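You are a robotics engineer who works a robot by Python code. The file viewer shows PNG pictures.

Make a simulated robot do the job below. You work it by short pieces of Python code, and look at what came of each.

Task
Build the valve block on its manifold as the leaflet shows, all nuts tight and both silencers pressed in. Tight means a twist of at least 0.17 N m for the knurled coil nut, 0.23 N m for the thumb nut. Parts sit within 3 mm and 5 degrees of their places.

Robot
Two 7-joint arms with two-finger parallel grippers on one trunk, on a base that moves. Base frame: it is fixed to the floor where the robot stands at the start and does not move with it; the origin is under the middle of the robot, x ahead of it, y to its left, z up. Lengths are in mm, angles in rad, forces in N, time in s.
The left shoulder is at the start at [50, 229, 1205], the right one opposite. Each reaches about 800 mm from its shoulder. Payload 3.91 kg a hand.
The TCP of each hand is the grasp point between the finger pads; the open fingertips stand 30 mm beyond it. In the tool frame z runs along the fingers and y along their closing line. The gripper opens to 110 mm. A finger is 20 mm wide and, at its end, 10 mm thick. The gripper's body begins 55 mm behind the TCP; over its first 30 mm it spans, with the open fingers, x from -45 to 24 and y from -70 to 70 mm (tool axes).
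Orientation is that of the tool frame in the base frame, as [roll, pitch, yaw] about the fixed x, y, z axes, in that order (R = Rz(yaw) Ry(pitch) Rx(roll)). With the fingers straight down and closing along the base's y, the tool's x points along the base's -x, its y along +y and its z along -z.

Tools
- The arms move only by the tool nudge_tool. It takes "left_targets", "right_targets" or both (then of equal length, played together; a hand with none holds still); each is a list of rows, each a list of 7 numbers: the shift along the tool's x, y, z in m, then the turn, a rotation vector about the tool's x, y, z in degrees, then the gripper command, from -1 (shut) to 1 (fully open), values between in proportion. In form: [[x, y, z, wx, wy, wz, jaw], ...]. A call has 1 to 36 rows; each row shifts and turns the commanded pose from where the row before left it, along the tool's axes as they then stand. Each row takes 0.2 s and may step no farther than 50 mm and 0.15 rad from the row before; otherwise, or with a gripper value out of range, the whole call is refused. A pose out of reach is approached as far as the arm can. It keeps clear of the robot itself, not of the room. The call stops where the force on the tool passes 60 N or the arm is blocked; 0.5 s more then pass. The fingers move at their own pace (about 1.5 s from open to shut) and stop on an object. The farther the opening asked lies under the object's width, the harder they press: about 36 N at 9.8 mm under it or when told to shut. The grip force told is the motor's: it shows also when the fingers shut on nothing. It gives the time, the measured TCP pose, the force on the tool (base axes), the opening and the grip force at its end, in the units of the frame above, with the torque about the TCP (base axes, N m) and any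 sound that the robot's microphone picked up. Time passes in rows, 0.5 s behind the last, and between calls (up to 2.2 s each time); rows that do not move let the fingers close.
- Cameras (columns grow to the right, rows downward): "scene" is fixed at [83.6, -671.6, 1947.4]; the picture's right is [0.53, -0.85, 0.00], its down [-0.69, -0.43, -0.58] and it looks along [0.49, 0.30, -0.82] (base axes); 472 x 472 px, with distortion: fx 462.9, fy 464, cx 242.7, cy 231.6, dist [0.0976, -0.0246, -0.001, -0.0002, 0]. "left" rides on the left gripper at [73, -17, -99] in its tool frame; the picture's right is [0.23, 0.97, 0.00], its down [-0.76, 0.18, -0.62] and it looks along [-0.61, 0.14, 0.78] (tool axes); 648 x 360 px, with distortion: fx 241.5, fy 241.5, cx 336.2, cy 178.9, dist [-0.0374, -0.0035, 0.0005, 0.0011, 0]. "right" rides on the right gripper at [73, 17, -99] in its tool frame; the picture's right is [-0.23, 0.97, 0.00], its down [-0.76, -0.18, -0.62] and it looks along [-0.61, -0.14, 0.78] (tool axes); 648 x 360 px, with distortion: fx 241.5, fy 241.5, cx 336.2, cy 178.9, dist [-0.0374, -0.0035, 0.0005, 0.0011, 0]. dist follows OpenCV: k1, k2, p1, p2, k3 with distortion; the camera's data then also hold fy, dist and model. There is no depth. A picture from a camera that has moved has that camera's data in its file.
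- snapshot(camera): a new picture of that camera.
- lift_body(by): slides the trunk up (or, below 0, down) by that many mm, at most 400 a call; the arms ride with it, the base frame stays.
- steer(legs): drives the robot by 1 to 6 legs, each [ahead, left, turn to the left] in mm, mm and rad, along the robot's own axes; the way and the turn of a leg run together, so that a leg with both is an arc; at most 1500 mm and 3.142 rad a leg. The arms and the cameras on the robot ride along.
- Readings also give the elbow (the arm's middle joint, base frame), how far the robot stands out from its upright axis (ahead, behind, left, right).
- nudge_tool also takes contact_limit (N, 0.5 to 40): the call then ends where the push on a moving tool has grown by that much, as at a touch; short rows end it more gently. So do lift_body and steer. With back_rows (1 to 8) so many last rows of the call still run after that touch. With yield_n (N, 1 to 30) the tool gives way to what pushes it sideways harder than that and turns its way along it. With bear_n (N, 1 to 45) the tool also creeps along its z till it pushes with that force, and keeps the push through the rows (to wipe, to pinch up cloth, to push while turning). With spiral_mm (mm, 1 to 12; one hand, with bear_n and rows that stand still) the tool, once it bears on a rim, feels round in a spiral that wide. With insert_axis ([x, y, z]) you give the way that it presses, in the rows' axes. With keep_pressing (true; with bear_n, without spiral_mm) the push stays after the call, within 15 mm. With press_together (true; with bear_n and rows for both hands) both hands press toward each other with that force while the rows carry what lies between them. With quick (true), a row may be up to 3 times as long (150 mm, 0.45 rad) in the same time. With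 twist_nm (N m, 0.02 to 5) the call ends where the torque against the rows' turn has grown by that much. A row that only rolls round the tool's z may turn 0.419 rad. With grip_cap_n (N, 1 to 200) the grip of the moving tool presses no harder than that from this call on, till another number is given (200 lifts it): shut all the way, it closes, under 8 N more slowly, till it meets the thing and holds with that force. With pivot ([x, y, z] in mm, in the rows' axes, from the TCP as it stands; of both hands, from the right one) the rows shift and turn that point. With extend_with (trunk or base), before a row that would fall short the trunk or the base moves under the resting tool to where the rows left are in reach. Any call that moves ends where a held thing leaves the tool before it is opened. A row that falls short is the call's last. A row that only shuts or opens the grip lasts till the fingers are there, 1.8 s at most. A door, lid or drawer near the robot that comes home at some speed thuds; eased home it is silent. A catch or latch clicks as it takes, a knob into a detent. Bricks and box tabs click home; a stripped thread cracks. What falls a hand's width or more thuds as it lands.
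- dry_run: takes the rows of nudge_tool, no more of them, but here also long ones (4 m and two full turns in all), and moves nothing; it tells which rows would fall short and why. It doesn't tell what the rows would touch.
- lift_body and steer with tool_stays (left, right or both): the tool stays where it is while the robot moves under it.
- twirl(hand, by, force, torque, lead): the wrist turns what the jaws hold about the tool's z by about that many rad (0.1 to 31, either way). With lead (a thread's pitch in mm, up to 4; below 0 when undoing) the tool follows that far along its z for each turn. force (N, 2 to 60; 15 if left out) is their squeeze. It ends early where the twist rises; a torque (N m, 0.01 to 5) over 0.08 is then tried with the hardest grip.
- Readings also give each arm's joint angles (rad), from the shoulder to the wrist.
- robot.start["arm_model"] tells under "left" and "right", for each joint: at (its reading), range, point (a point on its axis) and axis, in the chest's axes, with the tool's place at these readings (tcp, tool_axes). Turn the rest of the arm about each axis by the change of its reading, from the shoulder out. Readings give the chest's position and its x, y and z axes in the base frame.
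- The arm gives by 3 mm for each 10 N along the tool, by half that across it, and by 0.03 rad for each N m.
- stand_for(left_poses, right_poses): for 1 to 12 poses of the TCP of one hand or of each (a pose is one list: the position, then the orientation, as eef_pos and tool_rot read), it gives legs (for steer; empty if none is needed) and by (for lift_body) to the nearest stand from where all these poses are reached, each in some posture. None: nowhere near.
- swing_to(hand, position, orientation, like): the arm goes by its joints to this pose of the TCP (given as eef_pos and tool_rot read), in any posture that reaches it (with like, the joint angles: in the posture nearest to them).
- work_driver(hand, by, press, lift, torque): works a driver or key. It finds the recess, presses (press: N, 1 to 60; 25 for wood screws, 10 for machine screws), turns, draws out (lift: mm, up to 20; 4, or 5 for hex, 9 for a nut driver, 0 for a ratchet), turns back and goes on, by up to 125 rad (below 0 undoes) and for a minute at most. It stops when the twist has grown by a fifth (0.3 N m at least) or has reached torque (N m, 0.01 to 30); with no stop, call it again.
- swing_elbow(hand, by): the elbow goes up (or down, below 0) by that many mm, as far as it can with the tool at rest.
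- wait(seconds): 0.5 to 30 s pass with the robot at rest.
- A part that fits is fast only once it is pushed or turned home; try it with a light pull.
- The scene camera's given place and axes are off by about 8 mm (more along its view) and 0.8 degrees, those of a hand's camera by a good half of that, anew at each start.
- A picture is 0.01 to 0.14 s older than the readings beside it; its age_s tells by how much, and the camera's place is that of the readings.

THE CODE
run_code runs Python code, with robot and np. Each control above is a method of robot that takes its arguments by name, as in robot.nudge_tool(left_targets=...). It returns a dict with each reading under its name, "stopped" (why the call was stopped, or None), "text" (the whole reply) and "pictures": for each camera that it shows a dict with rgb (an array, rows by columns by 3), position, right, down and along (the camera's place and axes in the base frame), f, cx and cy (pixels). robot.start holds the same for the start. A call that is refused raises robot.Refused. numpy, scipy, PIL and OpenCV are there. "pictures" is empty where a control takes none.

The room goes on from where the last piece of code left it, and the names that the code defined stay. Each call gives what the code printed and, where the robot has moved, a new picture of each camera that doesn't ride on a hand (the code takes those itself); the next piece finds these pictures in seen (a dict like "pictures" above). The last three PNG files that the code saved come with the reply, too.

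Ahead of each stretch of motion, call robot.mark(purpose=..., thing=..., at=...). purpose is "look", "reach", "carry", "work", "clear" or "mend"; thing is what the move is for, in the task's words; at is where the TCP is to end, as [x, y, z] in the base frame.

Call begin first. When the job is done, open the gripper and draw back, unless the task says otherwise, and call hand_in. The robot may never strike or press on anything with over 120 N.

Request:
begin()

```text
The code runs in /workdir/runs/start0.
time: 0.0
left_eef_pos: [346.2, -65.0, 1184.8]
left_tool_rot: [-3.141, 0.001, -3.141]
left_ft_force: [0.0, 0.4, 0.8]
left_wrist_torque: [0.02, 0.0, 0.02]
left_width: 110.2
left_grip_force: 0.0
left_joint angles: [2.051, 0.084, -1.527, 1.616, -1.089, 1.627, -1.583]
left_elbow: [325.7, 234.3, 1352.2]
right_eef_pos: [315.7, -446.8, 1134.1]
right_tool_rot: [3.14, 0.001, -3.141]
right_ft_force: [-0.1, 0.0, -0.3]
right_wrist_torque: [-0.01, 0.01, -0.01]
right_width: 109.8
right_grip_force: 0.1
right_joint angles: [0.78, 1.693, -0.436, 1.998, -1.34, 1.847, -2.752]
right_elbow: [41.9, -538.7, 1239.4]
trunk travel left (down, up): [-425.0, 78.0]
robot x, y, heading: [-1.0, -2.8, -0.002]
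stands out: [400.0, 295.0, 295.0, 599.0]
chest position: [-1.1, -0.0, 1205.0]
chest axes: [[1.0, 0.0, 0.0], [0.0, 1.0, 0.0], [0.0, 0.0, 1.0]]
at 0 s; pictures: scene
```

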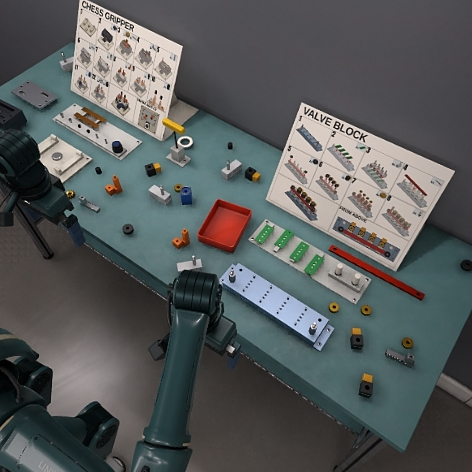

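```python
from PIL import Image
import cv2
print(robot.start.keys())
print(robot.start['arm_model'])
def save(p,name,s=1,box=None):
    im=Image.fromarray(np.asarray(p['rgb']).astype(np.uint8))
    if box: im=im.crop(box)
    if s!=1: im=im.resize((int(im.width*s),int(im.height*s)),Image.LANCZOS)
    im.save(name)
sc=robot.snapshot(camera='scene')
print(sc.keys(), sc['text'])
sc=sc['pictures']['scene']
print({k:v for k,v in sc.items() if k!='rgb'})
save(sc,'s.png',4,(160,90,472,420))
L=robot.snapshot(camera='left')['pictures']['left']; R=robot.snapshot(camera='right')['pictures']['right']
save(L,'l.png',2); save(R,'r.png',2)
print({k:v for k,v in R.items() if k!='rgb'})
```

```text
dict_keys(['stopped', 'text', 'time', 'left_eef_pos', 'left_tool_rot', 'left_ft_force', 'left_wrist_torque', 'left_width', 'left_grip_force', 'left_joint angles', 'left_elbow', 'right_eef_pos', 'right_tool_rot', 'right_ft_force', 'right_wrist_torque', 'right_width', 'right_grip_force', 'right_joint angles', 'right_elbow', 'trunk travel left (down, up)', 'robot x, y, heading', 'stands out', 'chest position', 'chest axes', 'pictures', 'arm_model'])
{'left': {'at': [2.05059, 0.08325, -1.52734, 1.61687, -1.08891, 1.62612, -1.58284], 'range': [[-1.15192, 2.96706], [-0.40143, 2.56563], [-2.56563, 2.56563], [0.03491, 2.51327], [-2.86234, 2.86234], [-2.00713, 2.00713], [-3.00197, 3.00197]], 'point': [[50.0, 164.6, 0.0], [50.0, 229.0, 0.0], [132.2, 236.7, 42.8], [325.1, 234.9, 144.1], [344.1, 139.8, 158.7], [346.7, -63.9, 170.1], [346.7, -63.9, 115.1]], 'axis': [[0.0, -1.0, 0.0], [-0.4615, 0.0, 0.8871], [-0.8841, -0.0831, -0.4599], [0.4643, -0.0433, -0.8846], [-0.0128, 0.9984, -0.0556], [0.9999, 0.0128, 0.0002], [-0.0002, 0.0004, 1.0]], 'slides': [False, False, False, False, False, False, False], 'tcp':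 [346.7, -64.0, -19.9], 'tool_axes': [[-1.0, -0.0008, -0.0002], [-0.0008, 1.0, -0.0004], [0.0002, -0.0004, -1.0]]}, 'right': {'at': [0.78069, 1.69262, -0.43703, 1.99788, -1.34129, 1.84708, -2.75308], 'range': [[-1.15192, 2.96706], [-0.40143, 2.56563], [-2.56563, 2.56563], [0.03491, 2.51327], [-2.86234, 2.86234], [-2.00713, 2.00713], [-3.00197, 3.00197]], 'point': [[50.0, -164.6, 0.0], [50.0, -229.0, 0.0], [42.1, -321.3, 8.0], [42.3, -537.7, 33.5], [134.0, -521.3, 64.1], [315.6, -446.9, 119.8], [315.7, -446.9, 64.8]], 'axis': [[0.0, -1.0, 0.0], [-0.7105, 0.0, -0.7037], [-0.0855, -0.9926, 0.0863], [-0.3321, 0.11, 0.9368], [0.8904, 0.3643, 0.2728], [-0.3787, 0.9255, 0.0], [0.0001, 0.0, -1.0]], 'slides': [False, False, False, False, False, False, False], 'tcp': [315.7, -446.9, -70.2], 'tool_axes': [[-1.0, 0.0001, -0.0001], [0.0001, 1.0, 0.0], [0.0001, 0.0, -1.0]]}}
dict_keys(['stopped', 'text', 'taken', 'pictures']) taken
{'position': array([  83.6, -671.6, 1947.4]), 'right': array([ 0.5269, -0.8499,  0.    ]), 'down': array([-0.6938, -0.4302, -0.5775]), 'along': array([ 0.4908,  0.3043, -0.8164]), 'f': 462.9, 'cx': 242.7, 'cy': 231.6, 'fy': 464.0, 'dist': array([ 0.0976, -0.0246, -0.001 , -0.0002,  0.    ]), 'model': 'radial', 'age_s': 0.086}
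{'position': array([ 242.6, -429.9, 1233.9]), 'right': array([ 2.272e-01,  9.738e-01, -7.000e-04]), 'down': array([ 0.7624, -0.1774,  0.6222]), 'along': array([ 0.6058, -0.1419, -0.7828]), 'f': 241.5, 'cx': 336.2, 'cy': 178.9, 'fy': 241.5, 'dist': array([-0.0374, -0.0035,  0.0005,  0.0011,  0.    ]), 'model': 'radial', 'age_s': 0.019}
at 0 s; pictures: s.png, l.png, r.png
```

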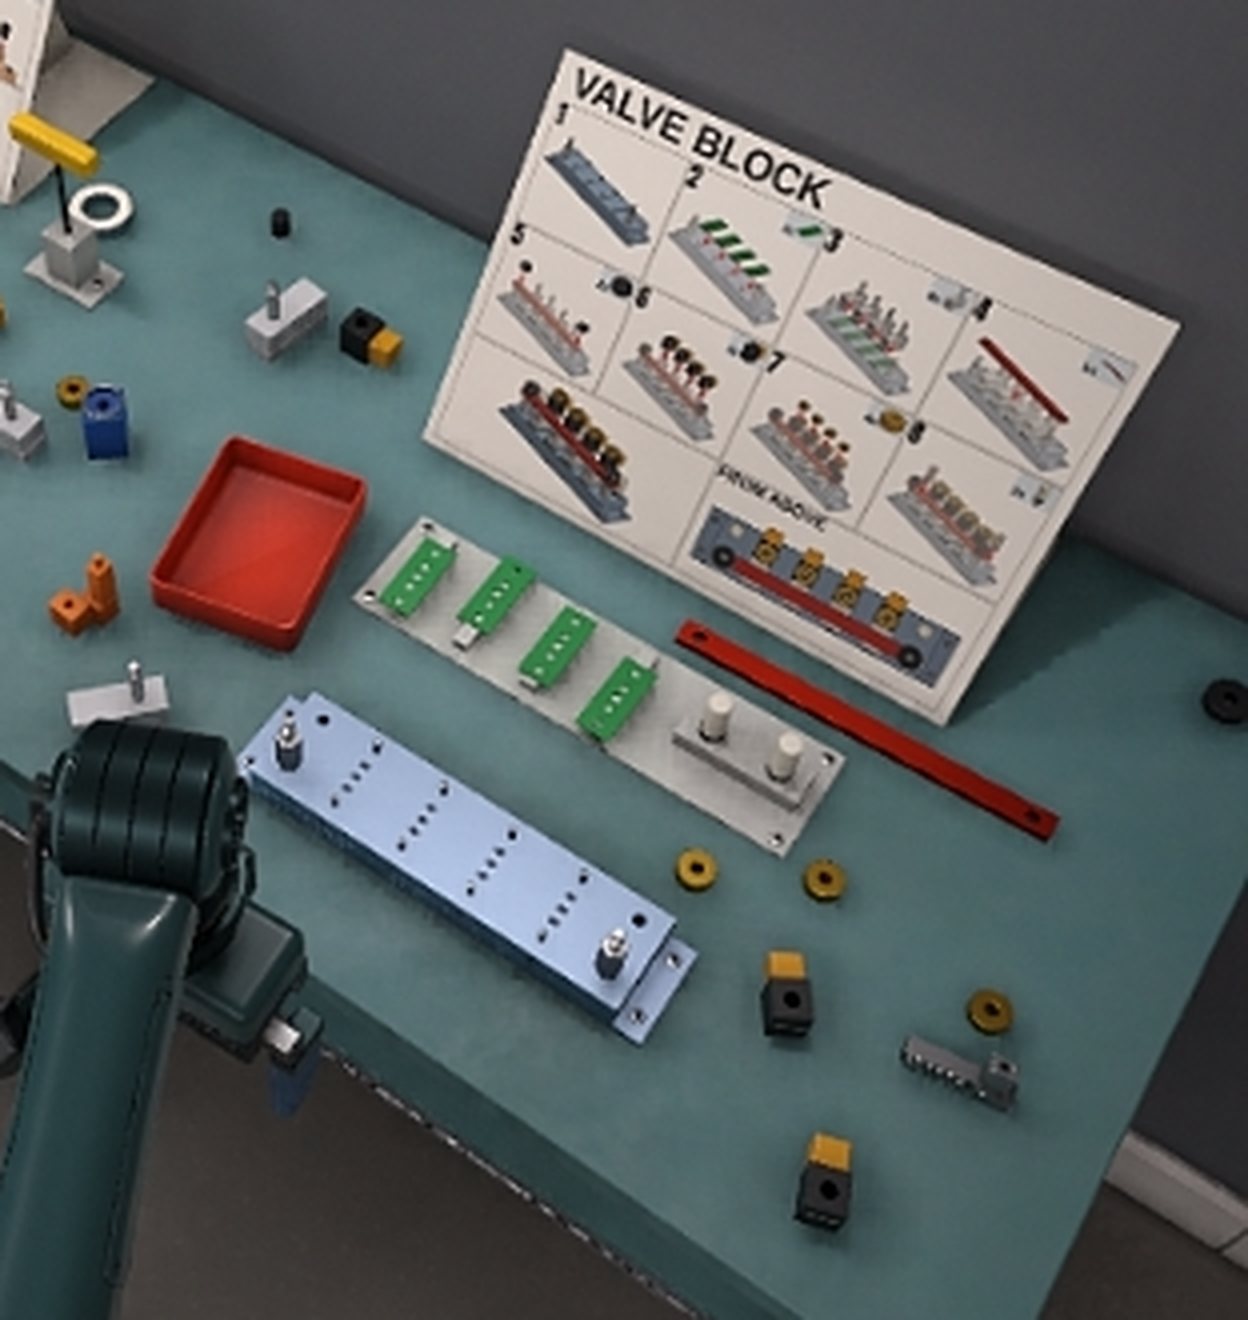

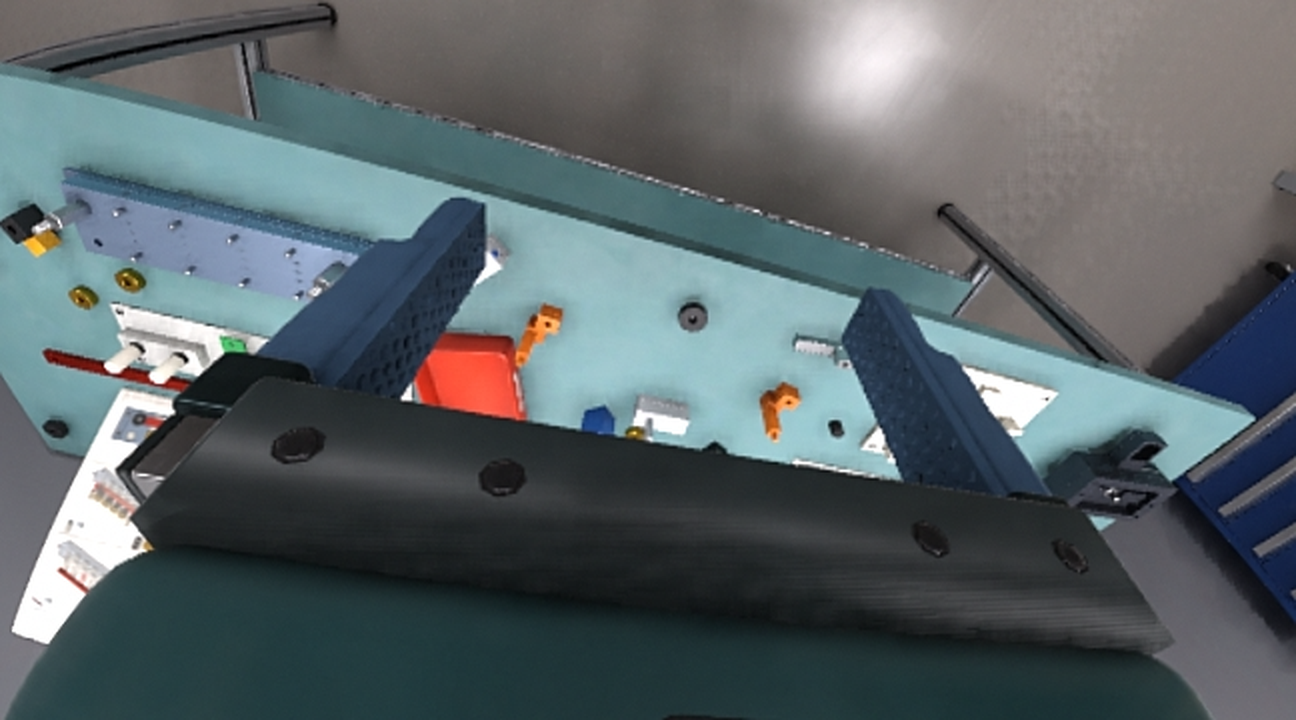

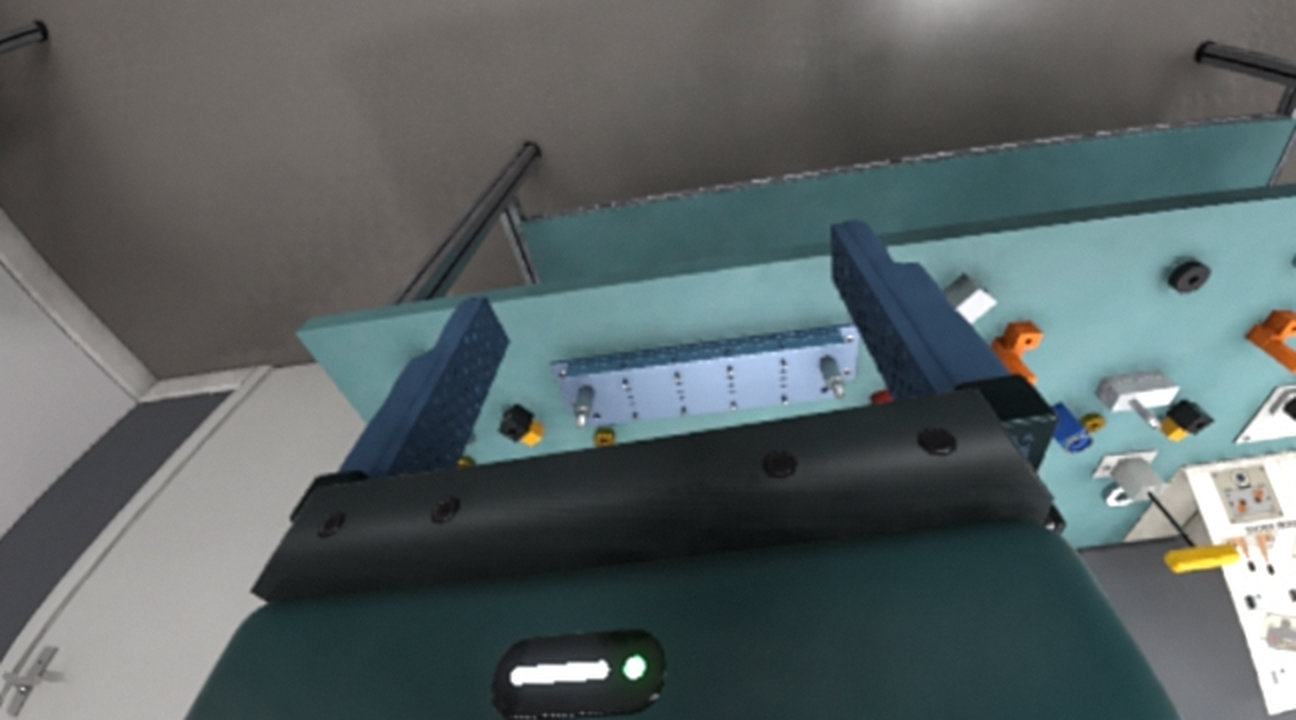

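```python
def avg(cam,n=6):
    ps=[robot.snapshot(camera=cam)['pictures'][cam] for i in range(n)]
    p=dict(ps[-1]); p['rgb']=np.clip(np.mean([q['rgb'].astype(float) for q in ps],0)+.5,0,255).astype(np.uint8); return p
sc0=avg('scene',8)
save(sc0,'s.png',5,(0,0,270,290))
save(sc0,'s2.png',7,(260,95,460,280))
save(sc0,'s3.png',5,(200,180,472,420))
```

```text
at 0 s; pictures: s.png, s2.png, s3.png
```

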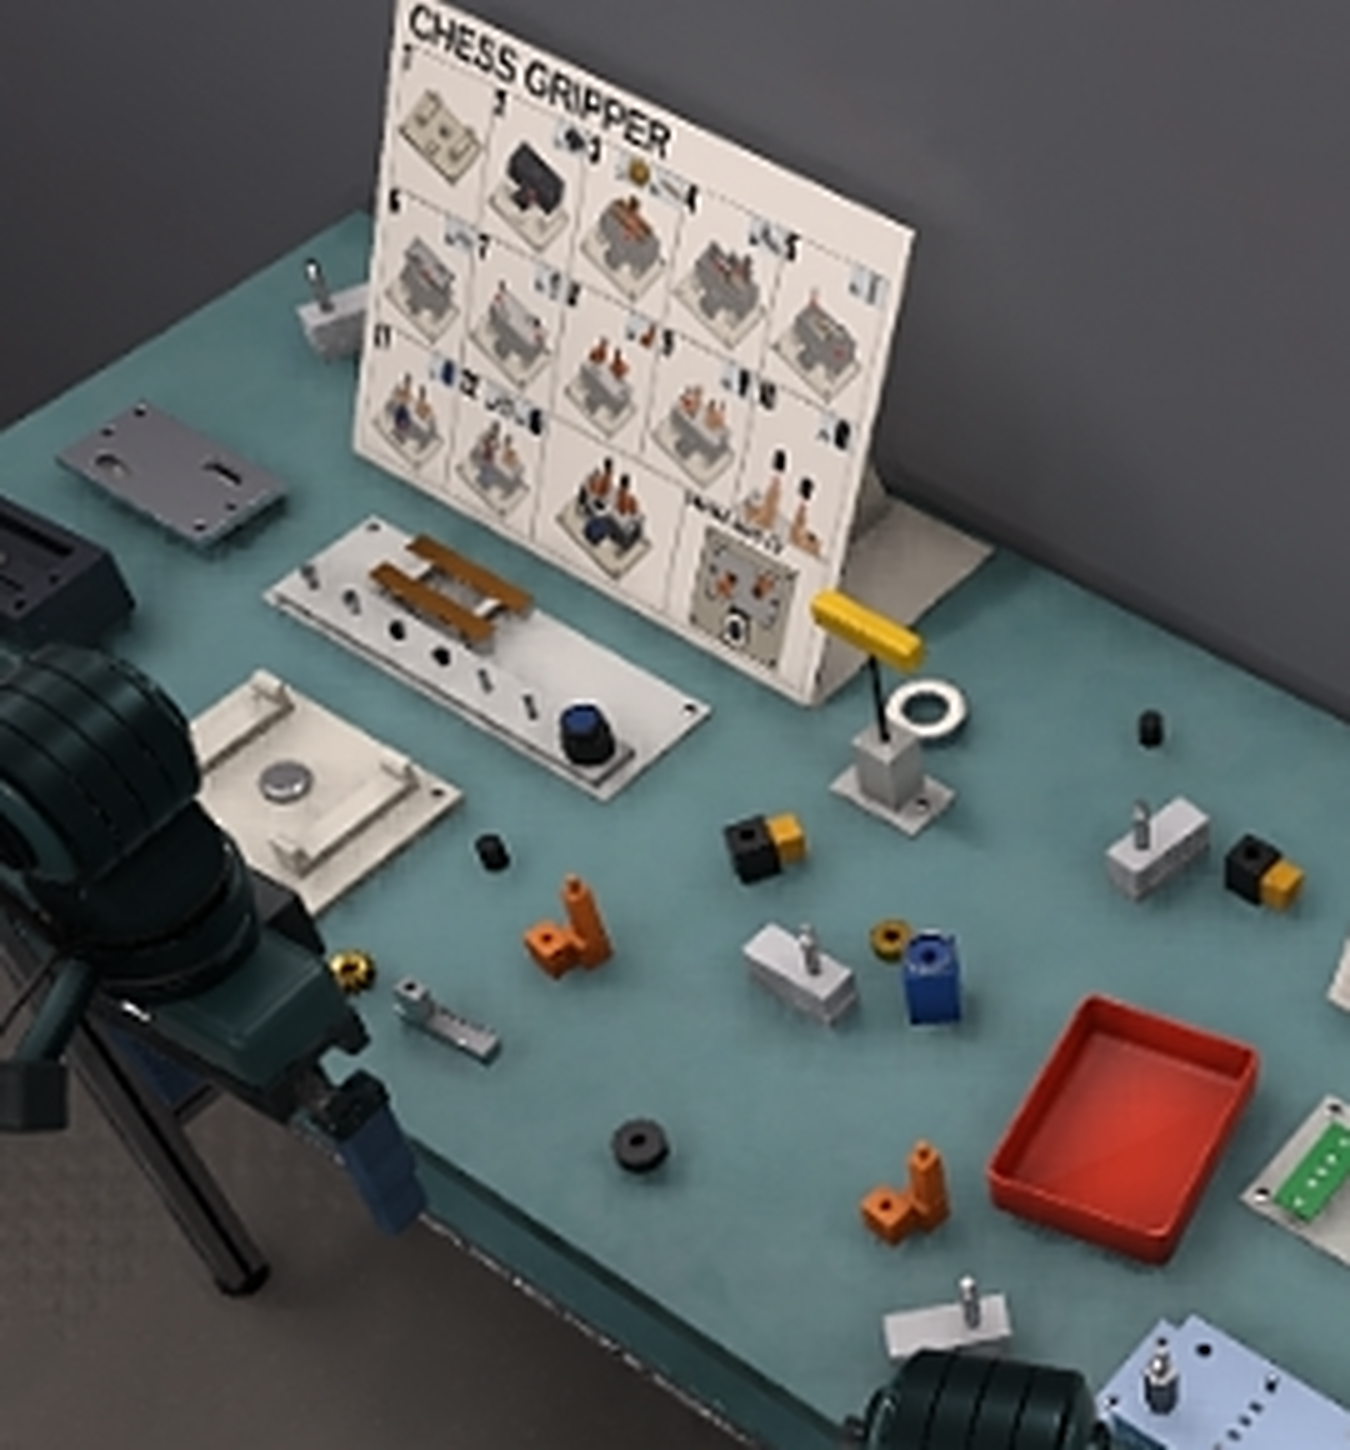

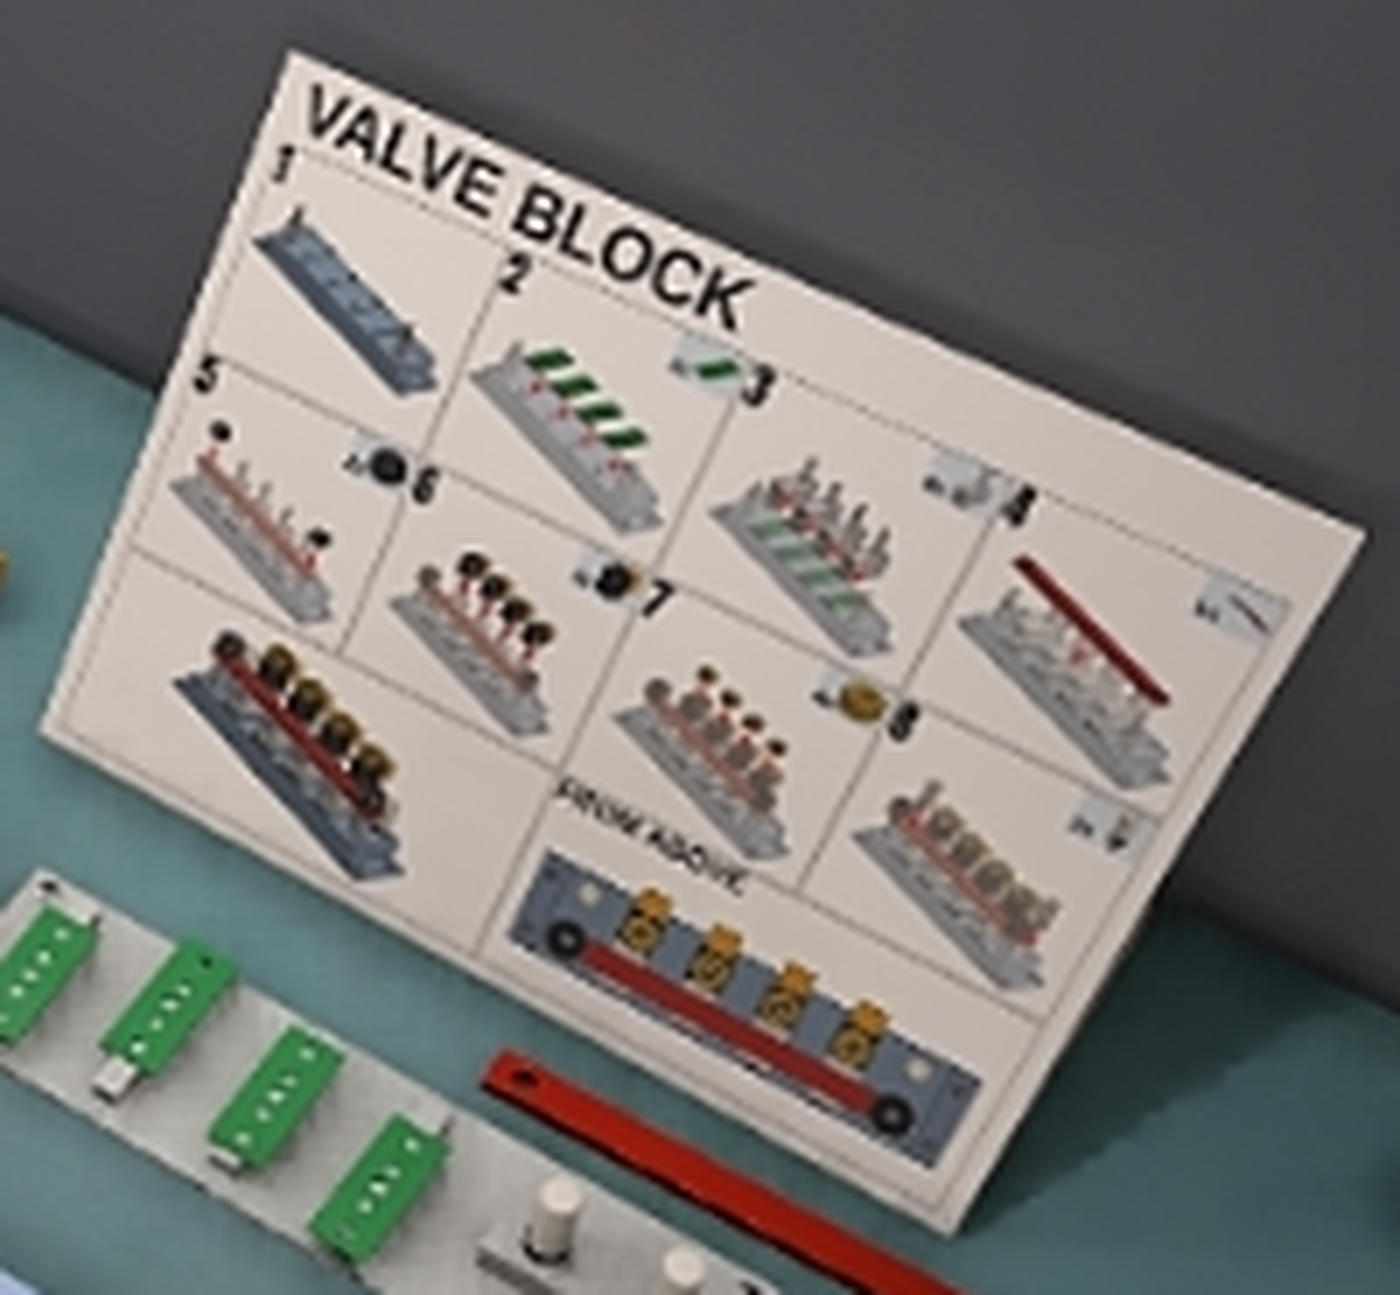

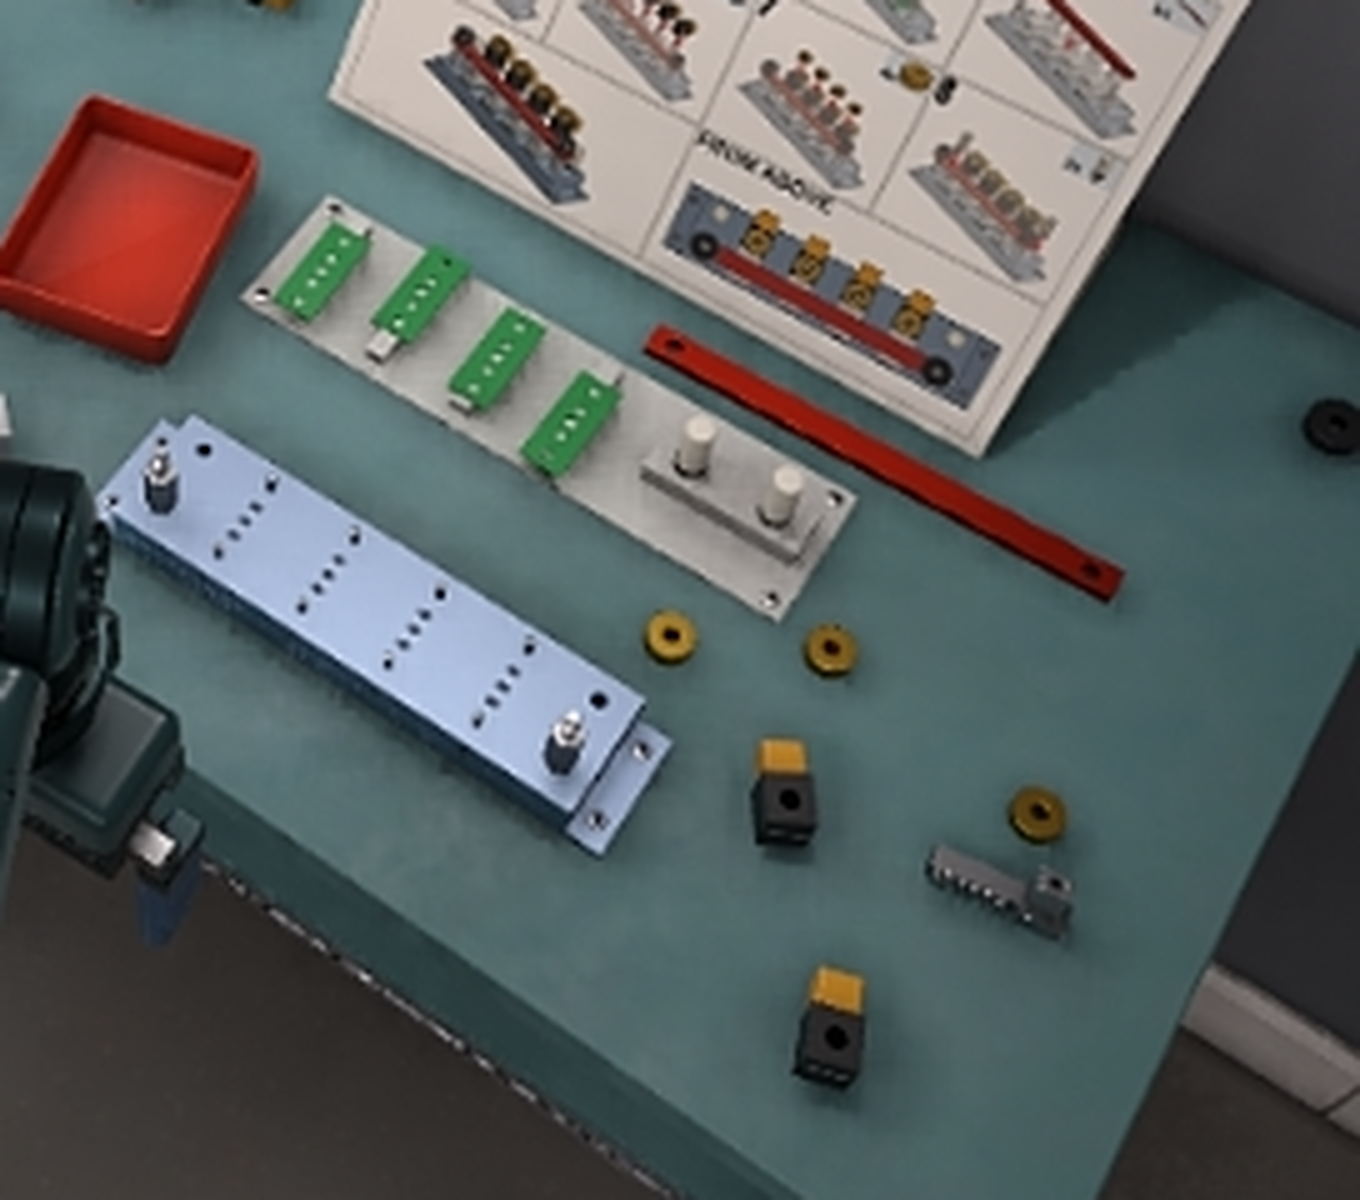

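```python
from scipy.spatial.transform import Rotation as Rot
from scipy.optimize import least_squares
np.set_printoptions(precision=2,suppress=True,linewidth=160)
def Kof(p): return np.array([[p['f'],0,p['cx']],[0,p.get('fy',p['f']),p['cy']],[0,0,1.]])
def Rof(p):
    M=np.array([p['right'],p['down'],p['along']],float).T
    U,_,V=np.linalg.svd(M); return U@V
def ray(p,uv):
    n=cv2.undistortPointsIter(np.array([[uv]],float),Kof(p),np.array(p['dist'],float),None,None,(3,50,1e-9))[0,0]
    d=Rof(p)@np.array([n[0],n[1],1.]); return np.array(p['position'],float),d/np.linalg.norm(d)
def onz(p,uv,z):
    o,d=ray(p,uv); return o+d*(z-o[2])/d[2]
def proj(p,X):
    X=np.atleast_2d(np.array(X,float)); c=(X-np.array(p['position']))@Rof(p)
    uv,_=cv2.projectPoints(c.reshape(-1,1,3),np.zeros(3),np.zeros(3),Kof(p),np.array(p['dist'],float)); return uv.reshape(-1,2)
def tri(obs):
    A=np.zeros((3,3));b=np.zeros(3);rs=[]
    for p,uv in obs:
        o,d=ray(p,uv);M=np.eye(3)-np.outer(d,d);A+=M;b+=M@o;rs.append((o,M))
    X=np.linalg.solve(A,b); return X,[round(float(np.linalg.norm(M@(X-o))),2) for o,M in rs]
L0=avg('left');R0=avg('right')
print(tri([(sc0,(127.5,228.5)),(L0,(346,158)),(R0,(594.5,138))]))
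print(tri([(sc0,(333.7,306.7)),(L0,(64.5,139.5)),(R0,(302,218.5))]))
print(tri([(sc0,(177.7,187.4)),(L0,(317,217)),(R0,(546,211.5))]))
print(tri([(sc0,(466.5,264.5)),(L0,(27.5,214))]))
```

```text
(array([567.95,  15.36, 838.6 ]), [18.5, 12.74, 6.31])
(array([ 643.61, -597.78,  855.64]), [18.59, 7.94, 10.95])
(array([779.93, -11.21, 830.09]), [18.42, 11.81, 6.99])
(array([ 944.33, -837.23,  863.18]), [12.62, 12.62])
at 0 s; pictures: none, as the robot has not moved
```

```python
T=838
for n,uv,h in [('manL post',(232,281),25),('manR post',(312.5,333),25),('valveA',(189,265),20),('valveB',(160,193),20),('valveC',(232,168),20),('valveD',(65,62),20),
 ('coil1',(150,167),30),('coil2',(250,171),30),('coil3',(357.5,340),30),('coil4',(367,387),30),
 ('nut1',(177.7,187.4),8),('nut2',(334,307),8),('nut3',(366,310),8),('nut4',(407.5,342.5),8),('tn1',(127.5,228.5),10),('tn2',(466.5,264.5),10),
 ('g1',(264.5,234),20),('g2',(284,238.5),20),('g3',(299.5,251.5),20),('g4',(314.5,264.5),20),('s1',(339.5,266),50),('s2',(357,276),50),('barL',(334.5,249),5),('barR',(418,294),5),
 ('leafBL',(265.7,199),0),('leafBR',(396,271),0),('chessBL',(70.5,90),0),('chessBR',(162,141),0),('tablefront1',(86,244),0),('tablefrontR',(404,453),0),('tableback',(200,111),0),('tablebackL',(72,42),0),('tableright',(471,313),0),('tray',(224,226),0),('key',(176,153),0)]:
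    print(n,onz(sc0,uv,T+h).round())
```

```text
manL post [ 584. -328.  863.]
manR post [ 566. -576.  863.]
valveA [ 566. -199.  858.]
valveB [728.  25. 858.]
valveC [ 931. -106.  858.]
valveD [1048.  712.  858.]
coil1 [790. 110. 868.]
coil2 [ 942. -166.  868.]
coil3 [ 606. -676.  868.]
coil4 [ 514. -738.  868.]
nut1 [782.  -0. 846.]
nut2 [ 667. -589.  846.]
nut3 [ 703. -662.  846.]
nut4 [ 676. -781.  846.]
tn1 [577.  28. 848.]
tn2 [ 972. -836.  848.]
g1 [ 764. -323.  858.]
g2 [ 780. -378.  858.]
g3 [ 764. -436.  858.]
g4 [ 749. -491.  858.]
s1 [ 761. -554.  888.]
s2 [ 757. -605.  888.]
barL [ 833. -513.  843.]
barR [ 820. -758.  843.]
leafBL [ 892. -254.  838.]
leafBR [ 860. -685.  838.]
chessBL [956. 607. 838.]
chessBR [925. 171. 838.]
tablefront1 [478.  99. 838.]
tablefrontR [ 439. -859.  838.]
tableback [1117.  148.  838.]
tablebackL [1176.  804.  838.]
tableright [ 842. -889.  838.]
tray [ 739. -200.  838.]
key [905.  98. 838.]
at 0 s; pictures: none, as the robot has not moved
```

```python
print('shelf R corner',tri([(R0,(262,108.5)),(L0,(129,35))]))
print('shelf L corner',tri([(R0,(645,58)),(L0,(486,137))]))
print('foot R',tri([(R0,(266,74)),(L0,(165,7))]))
print('foot L',tri([(R0,(603,25)),(L0,(472,105))]))
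print('table corner R',onz(R0,(149.5,165.5),T),'L',onz(L0,(628,207),T), onz(L0,(400,128),T),onz(L0,(100,62),T),onz(R0,(600,101),T))
print('cab',[onz(L0,u,0).round() for u in [(590,190),(640,145),(600,250),(640,310)]])
save(L0,'l.png',2);save(R0,'r.png',2);save(sc0,'s.png',2.5)
for P in [[765,-400,880],[825,-640,870],[931,-106,870],[972,-836,860],[1048,712,870]]:
    for hand in ['left','right']:
        r=robot.stand_for(**{hand+'_poses':[P+[np.pi,0,np.pi]]})
        print(P,hand,r['text'] if r else None)
```

```text
shelf R corner (array([ 558.79, -822.8 ,  267.72]), [4.46, 4.46])
shelf L corner (array([683.63, 786.49, 209.05]), [12.94, 12.94])
foot R (array([ 496.1 , -862.29,  -67.14]), [2.59, 2.59])
foot L (array([611.29, 804.76, -69.21]), [4.13, 4.13])
table corner R [ 427.22 -868.51  838.  ] L [528.8 817.9 838. ] [460.92  94.29 838.  ] [ 456.   -473.16  838.  ] [483.56 -13.54 838.  ]
cab [array([ 941., 1999.,    0.]), array([ 535., 2020.,    0.]), array([1538., 2800.,    0.]), array([2624., 4975.,    0.])]
[765, -400, 880] left legs: [[225.0, -300.0, 0.0], [0.0, 0.0, -0.524]]
by: 0.0
[765, -400, 880] right legs: [[300.0, 0.0, 0.0]]
by: 0.0
[825, -640, 870] left legs: [[225.0, -450.0, 0.0], [0.0, 0.0, -1.047]]
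by: 0.0
[825, -640, 870] right legs: [[225.0, -300.0, 0.0], [0.0, 0.0, 0.524]]
by: -100.0
[931, -106, 870] left legs: [[225.0, -150.0, 0.0], [0.0, 0.0, -1.047]]
by: -100.0
[931, -106, 870] right legs: [[225.0, 0.0, 0.0], [0.0, 0.0, 1.047]]
by: -100.0
[972, -836, 860] left legs: [[525.0, -1200.0, 0.0]]
by: 0.0
[972, -836, 860] right legs: [[225.0, -600.0, 0.0], [0.0, 0.0, 1.047]]
by: -100.0
[1048, 712, 870] left legs: [[300.0, 525.0, 0.0], [0.0, 0.0, -1.047]]
by: -100.0
[1048, 712, 870] right legs: [[600.0, 1125.0, 0.0]]
by: 0.0
at 0 s; pictures: scene, l.png, r.png, s.png
```

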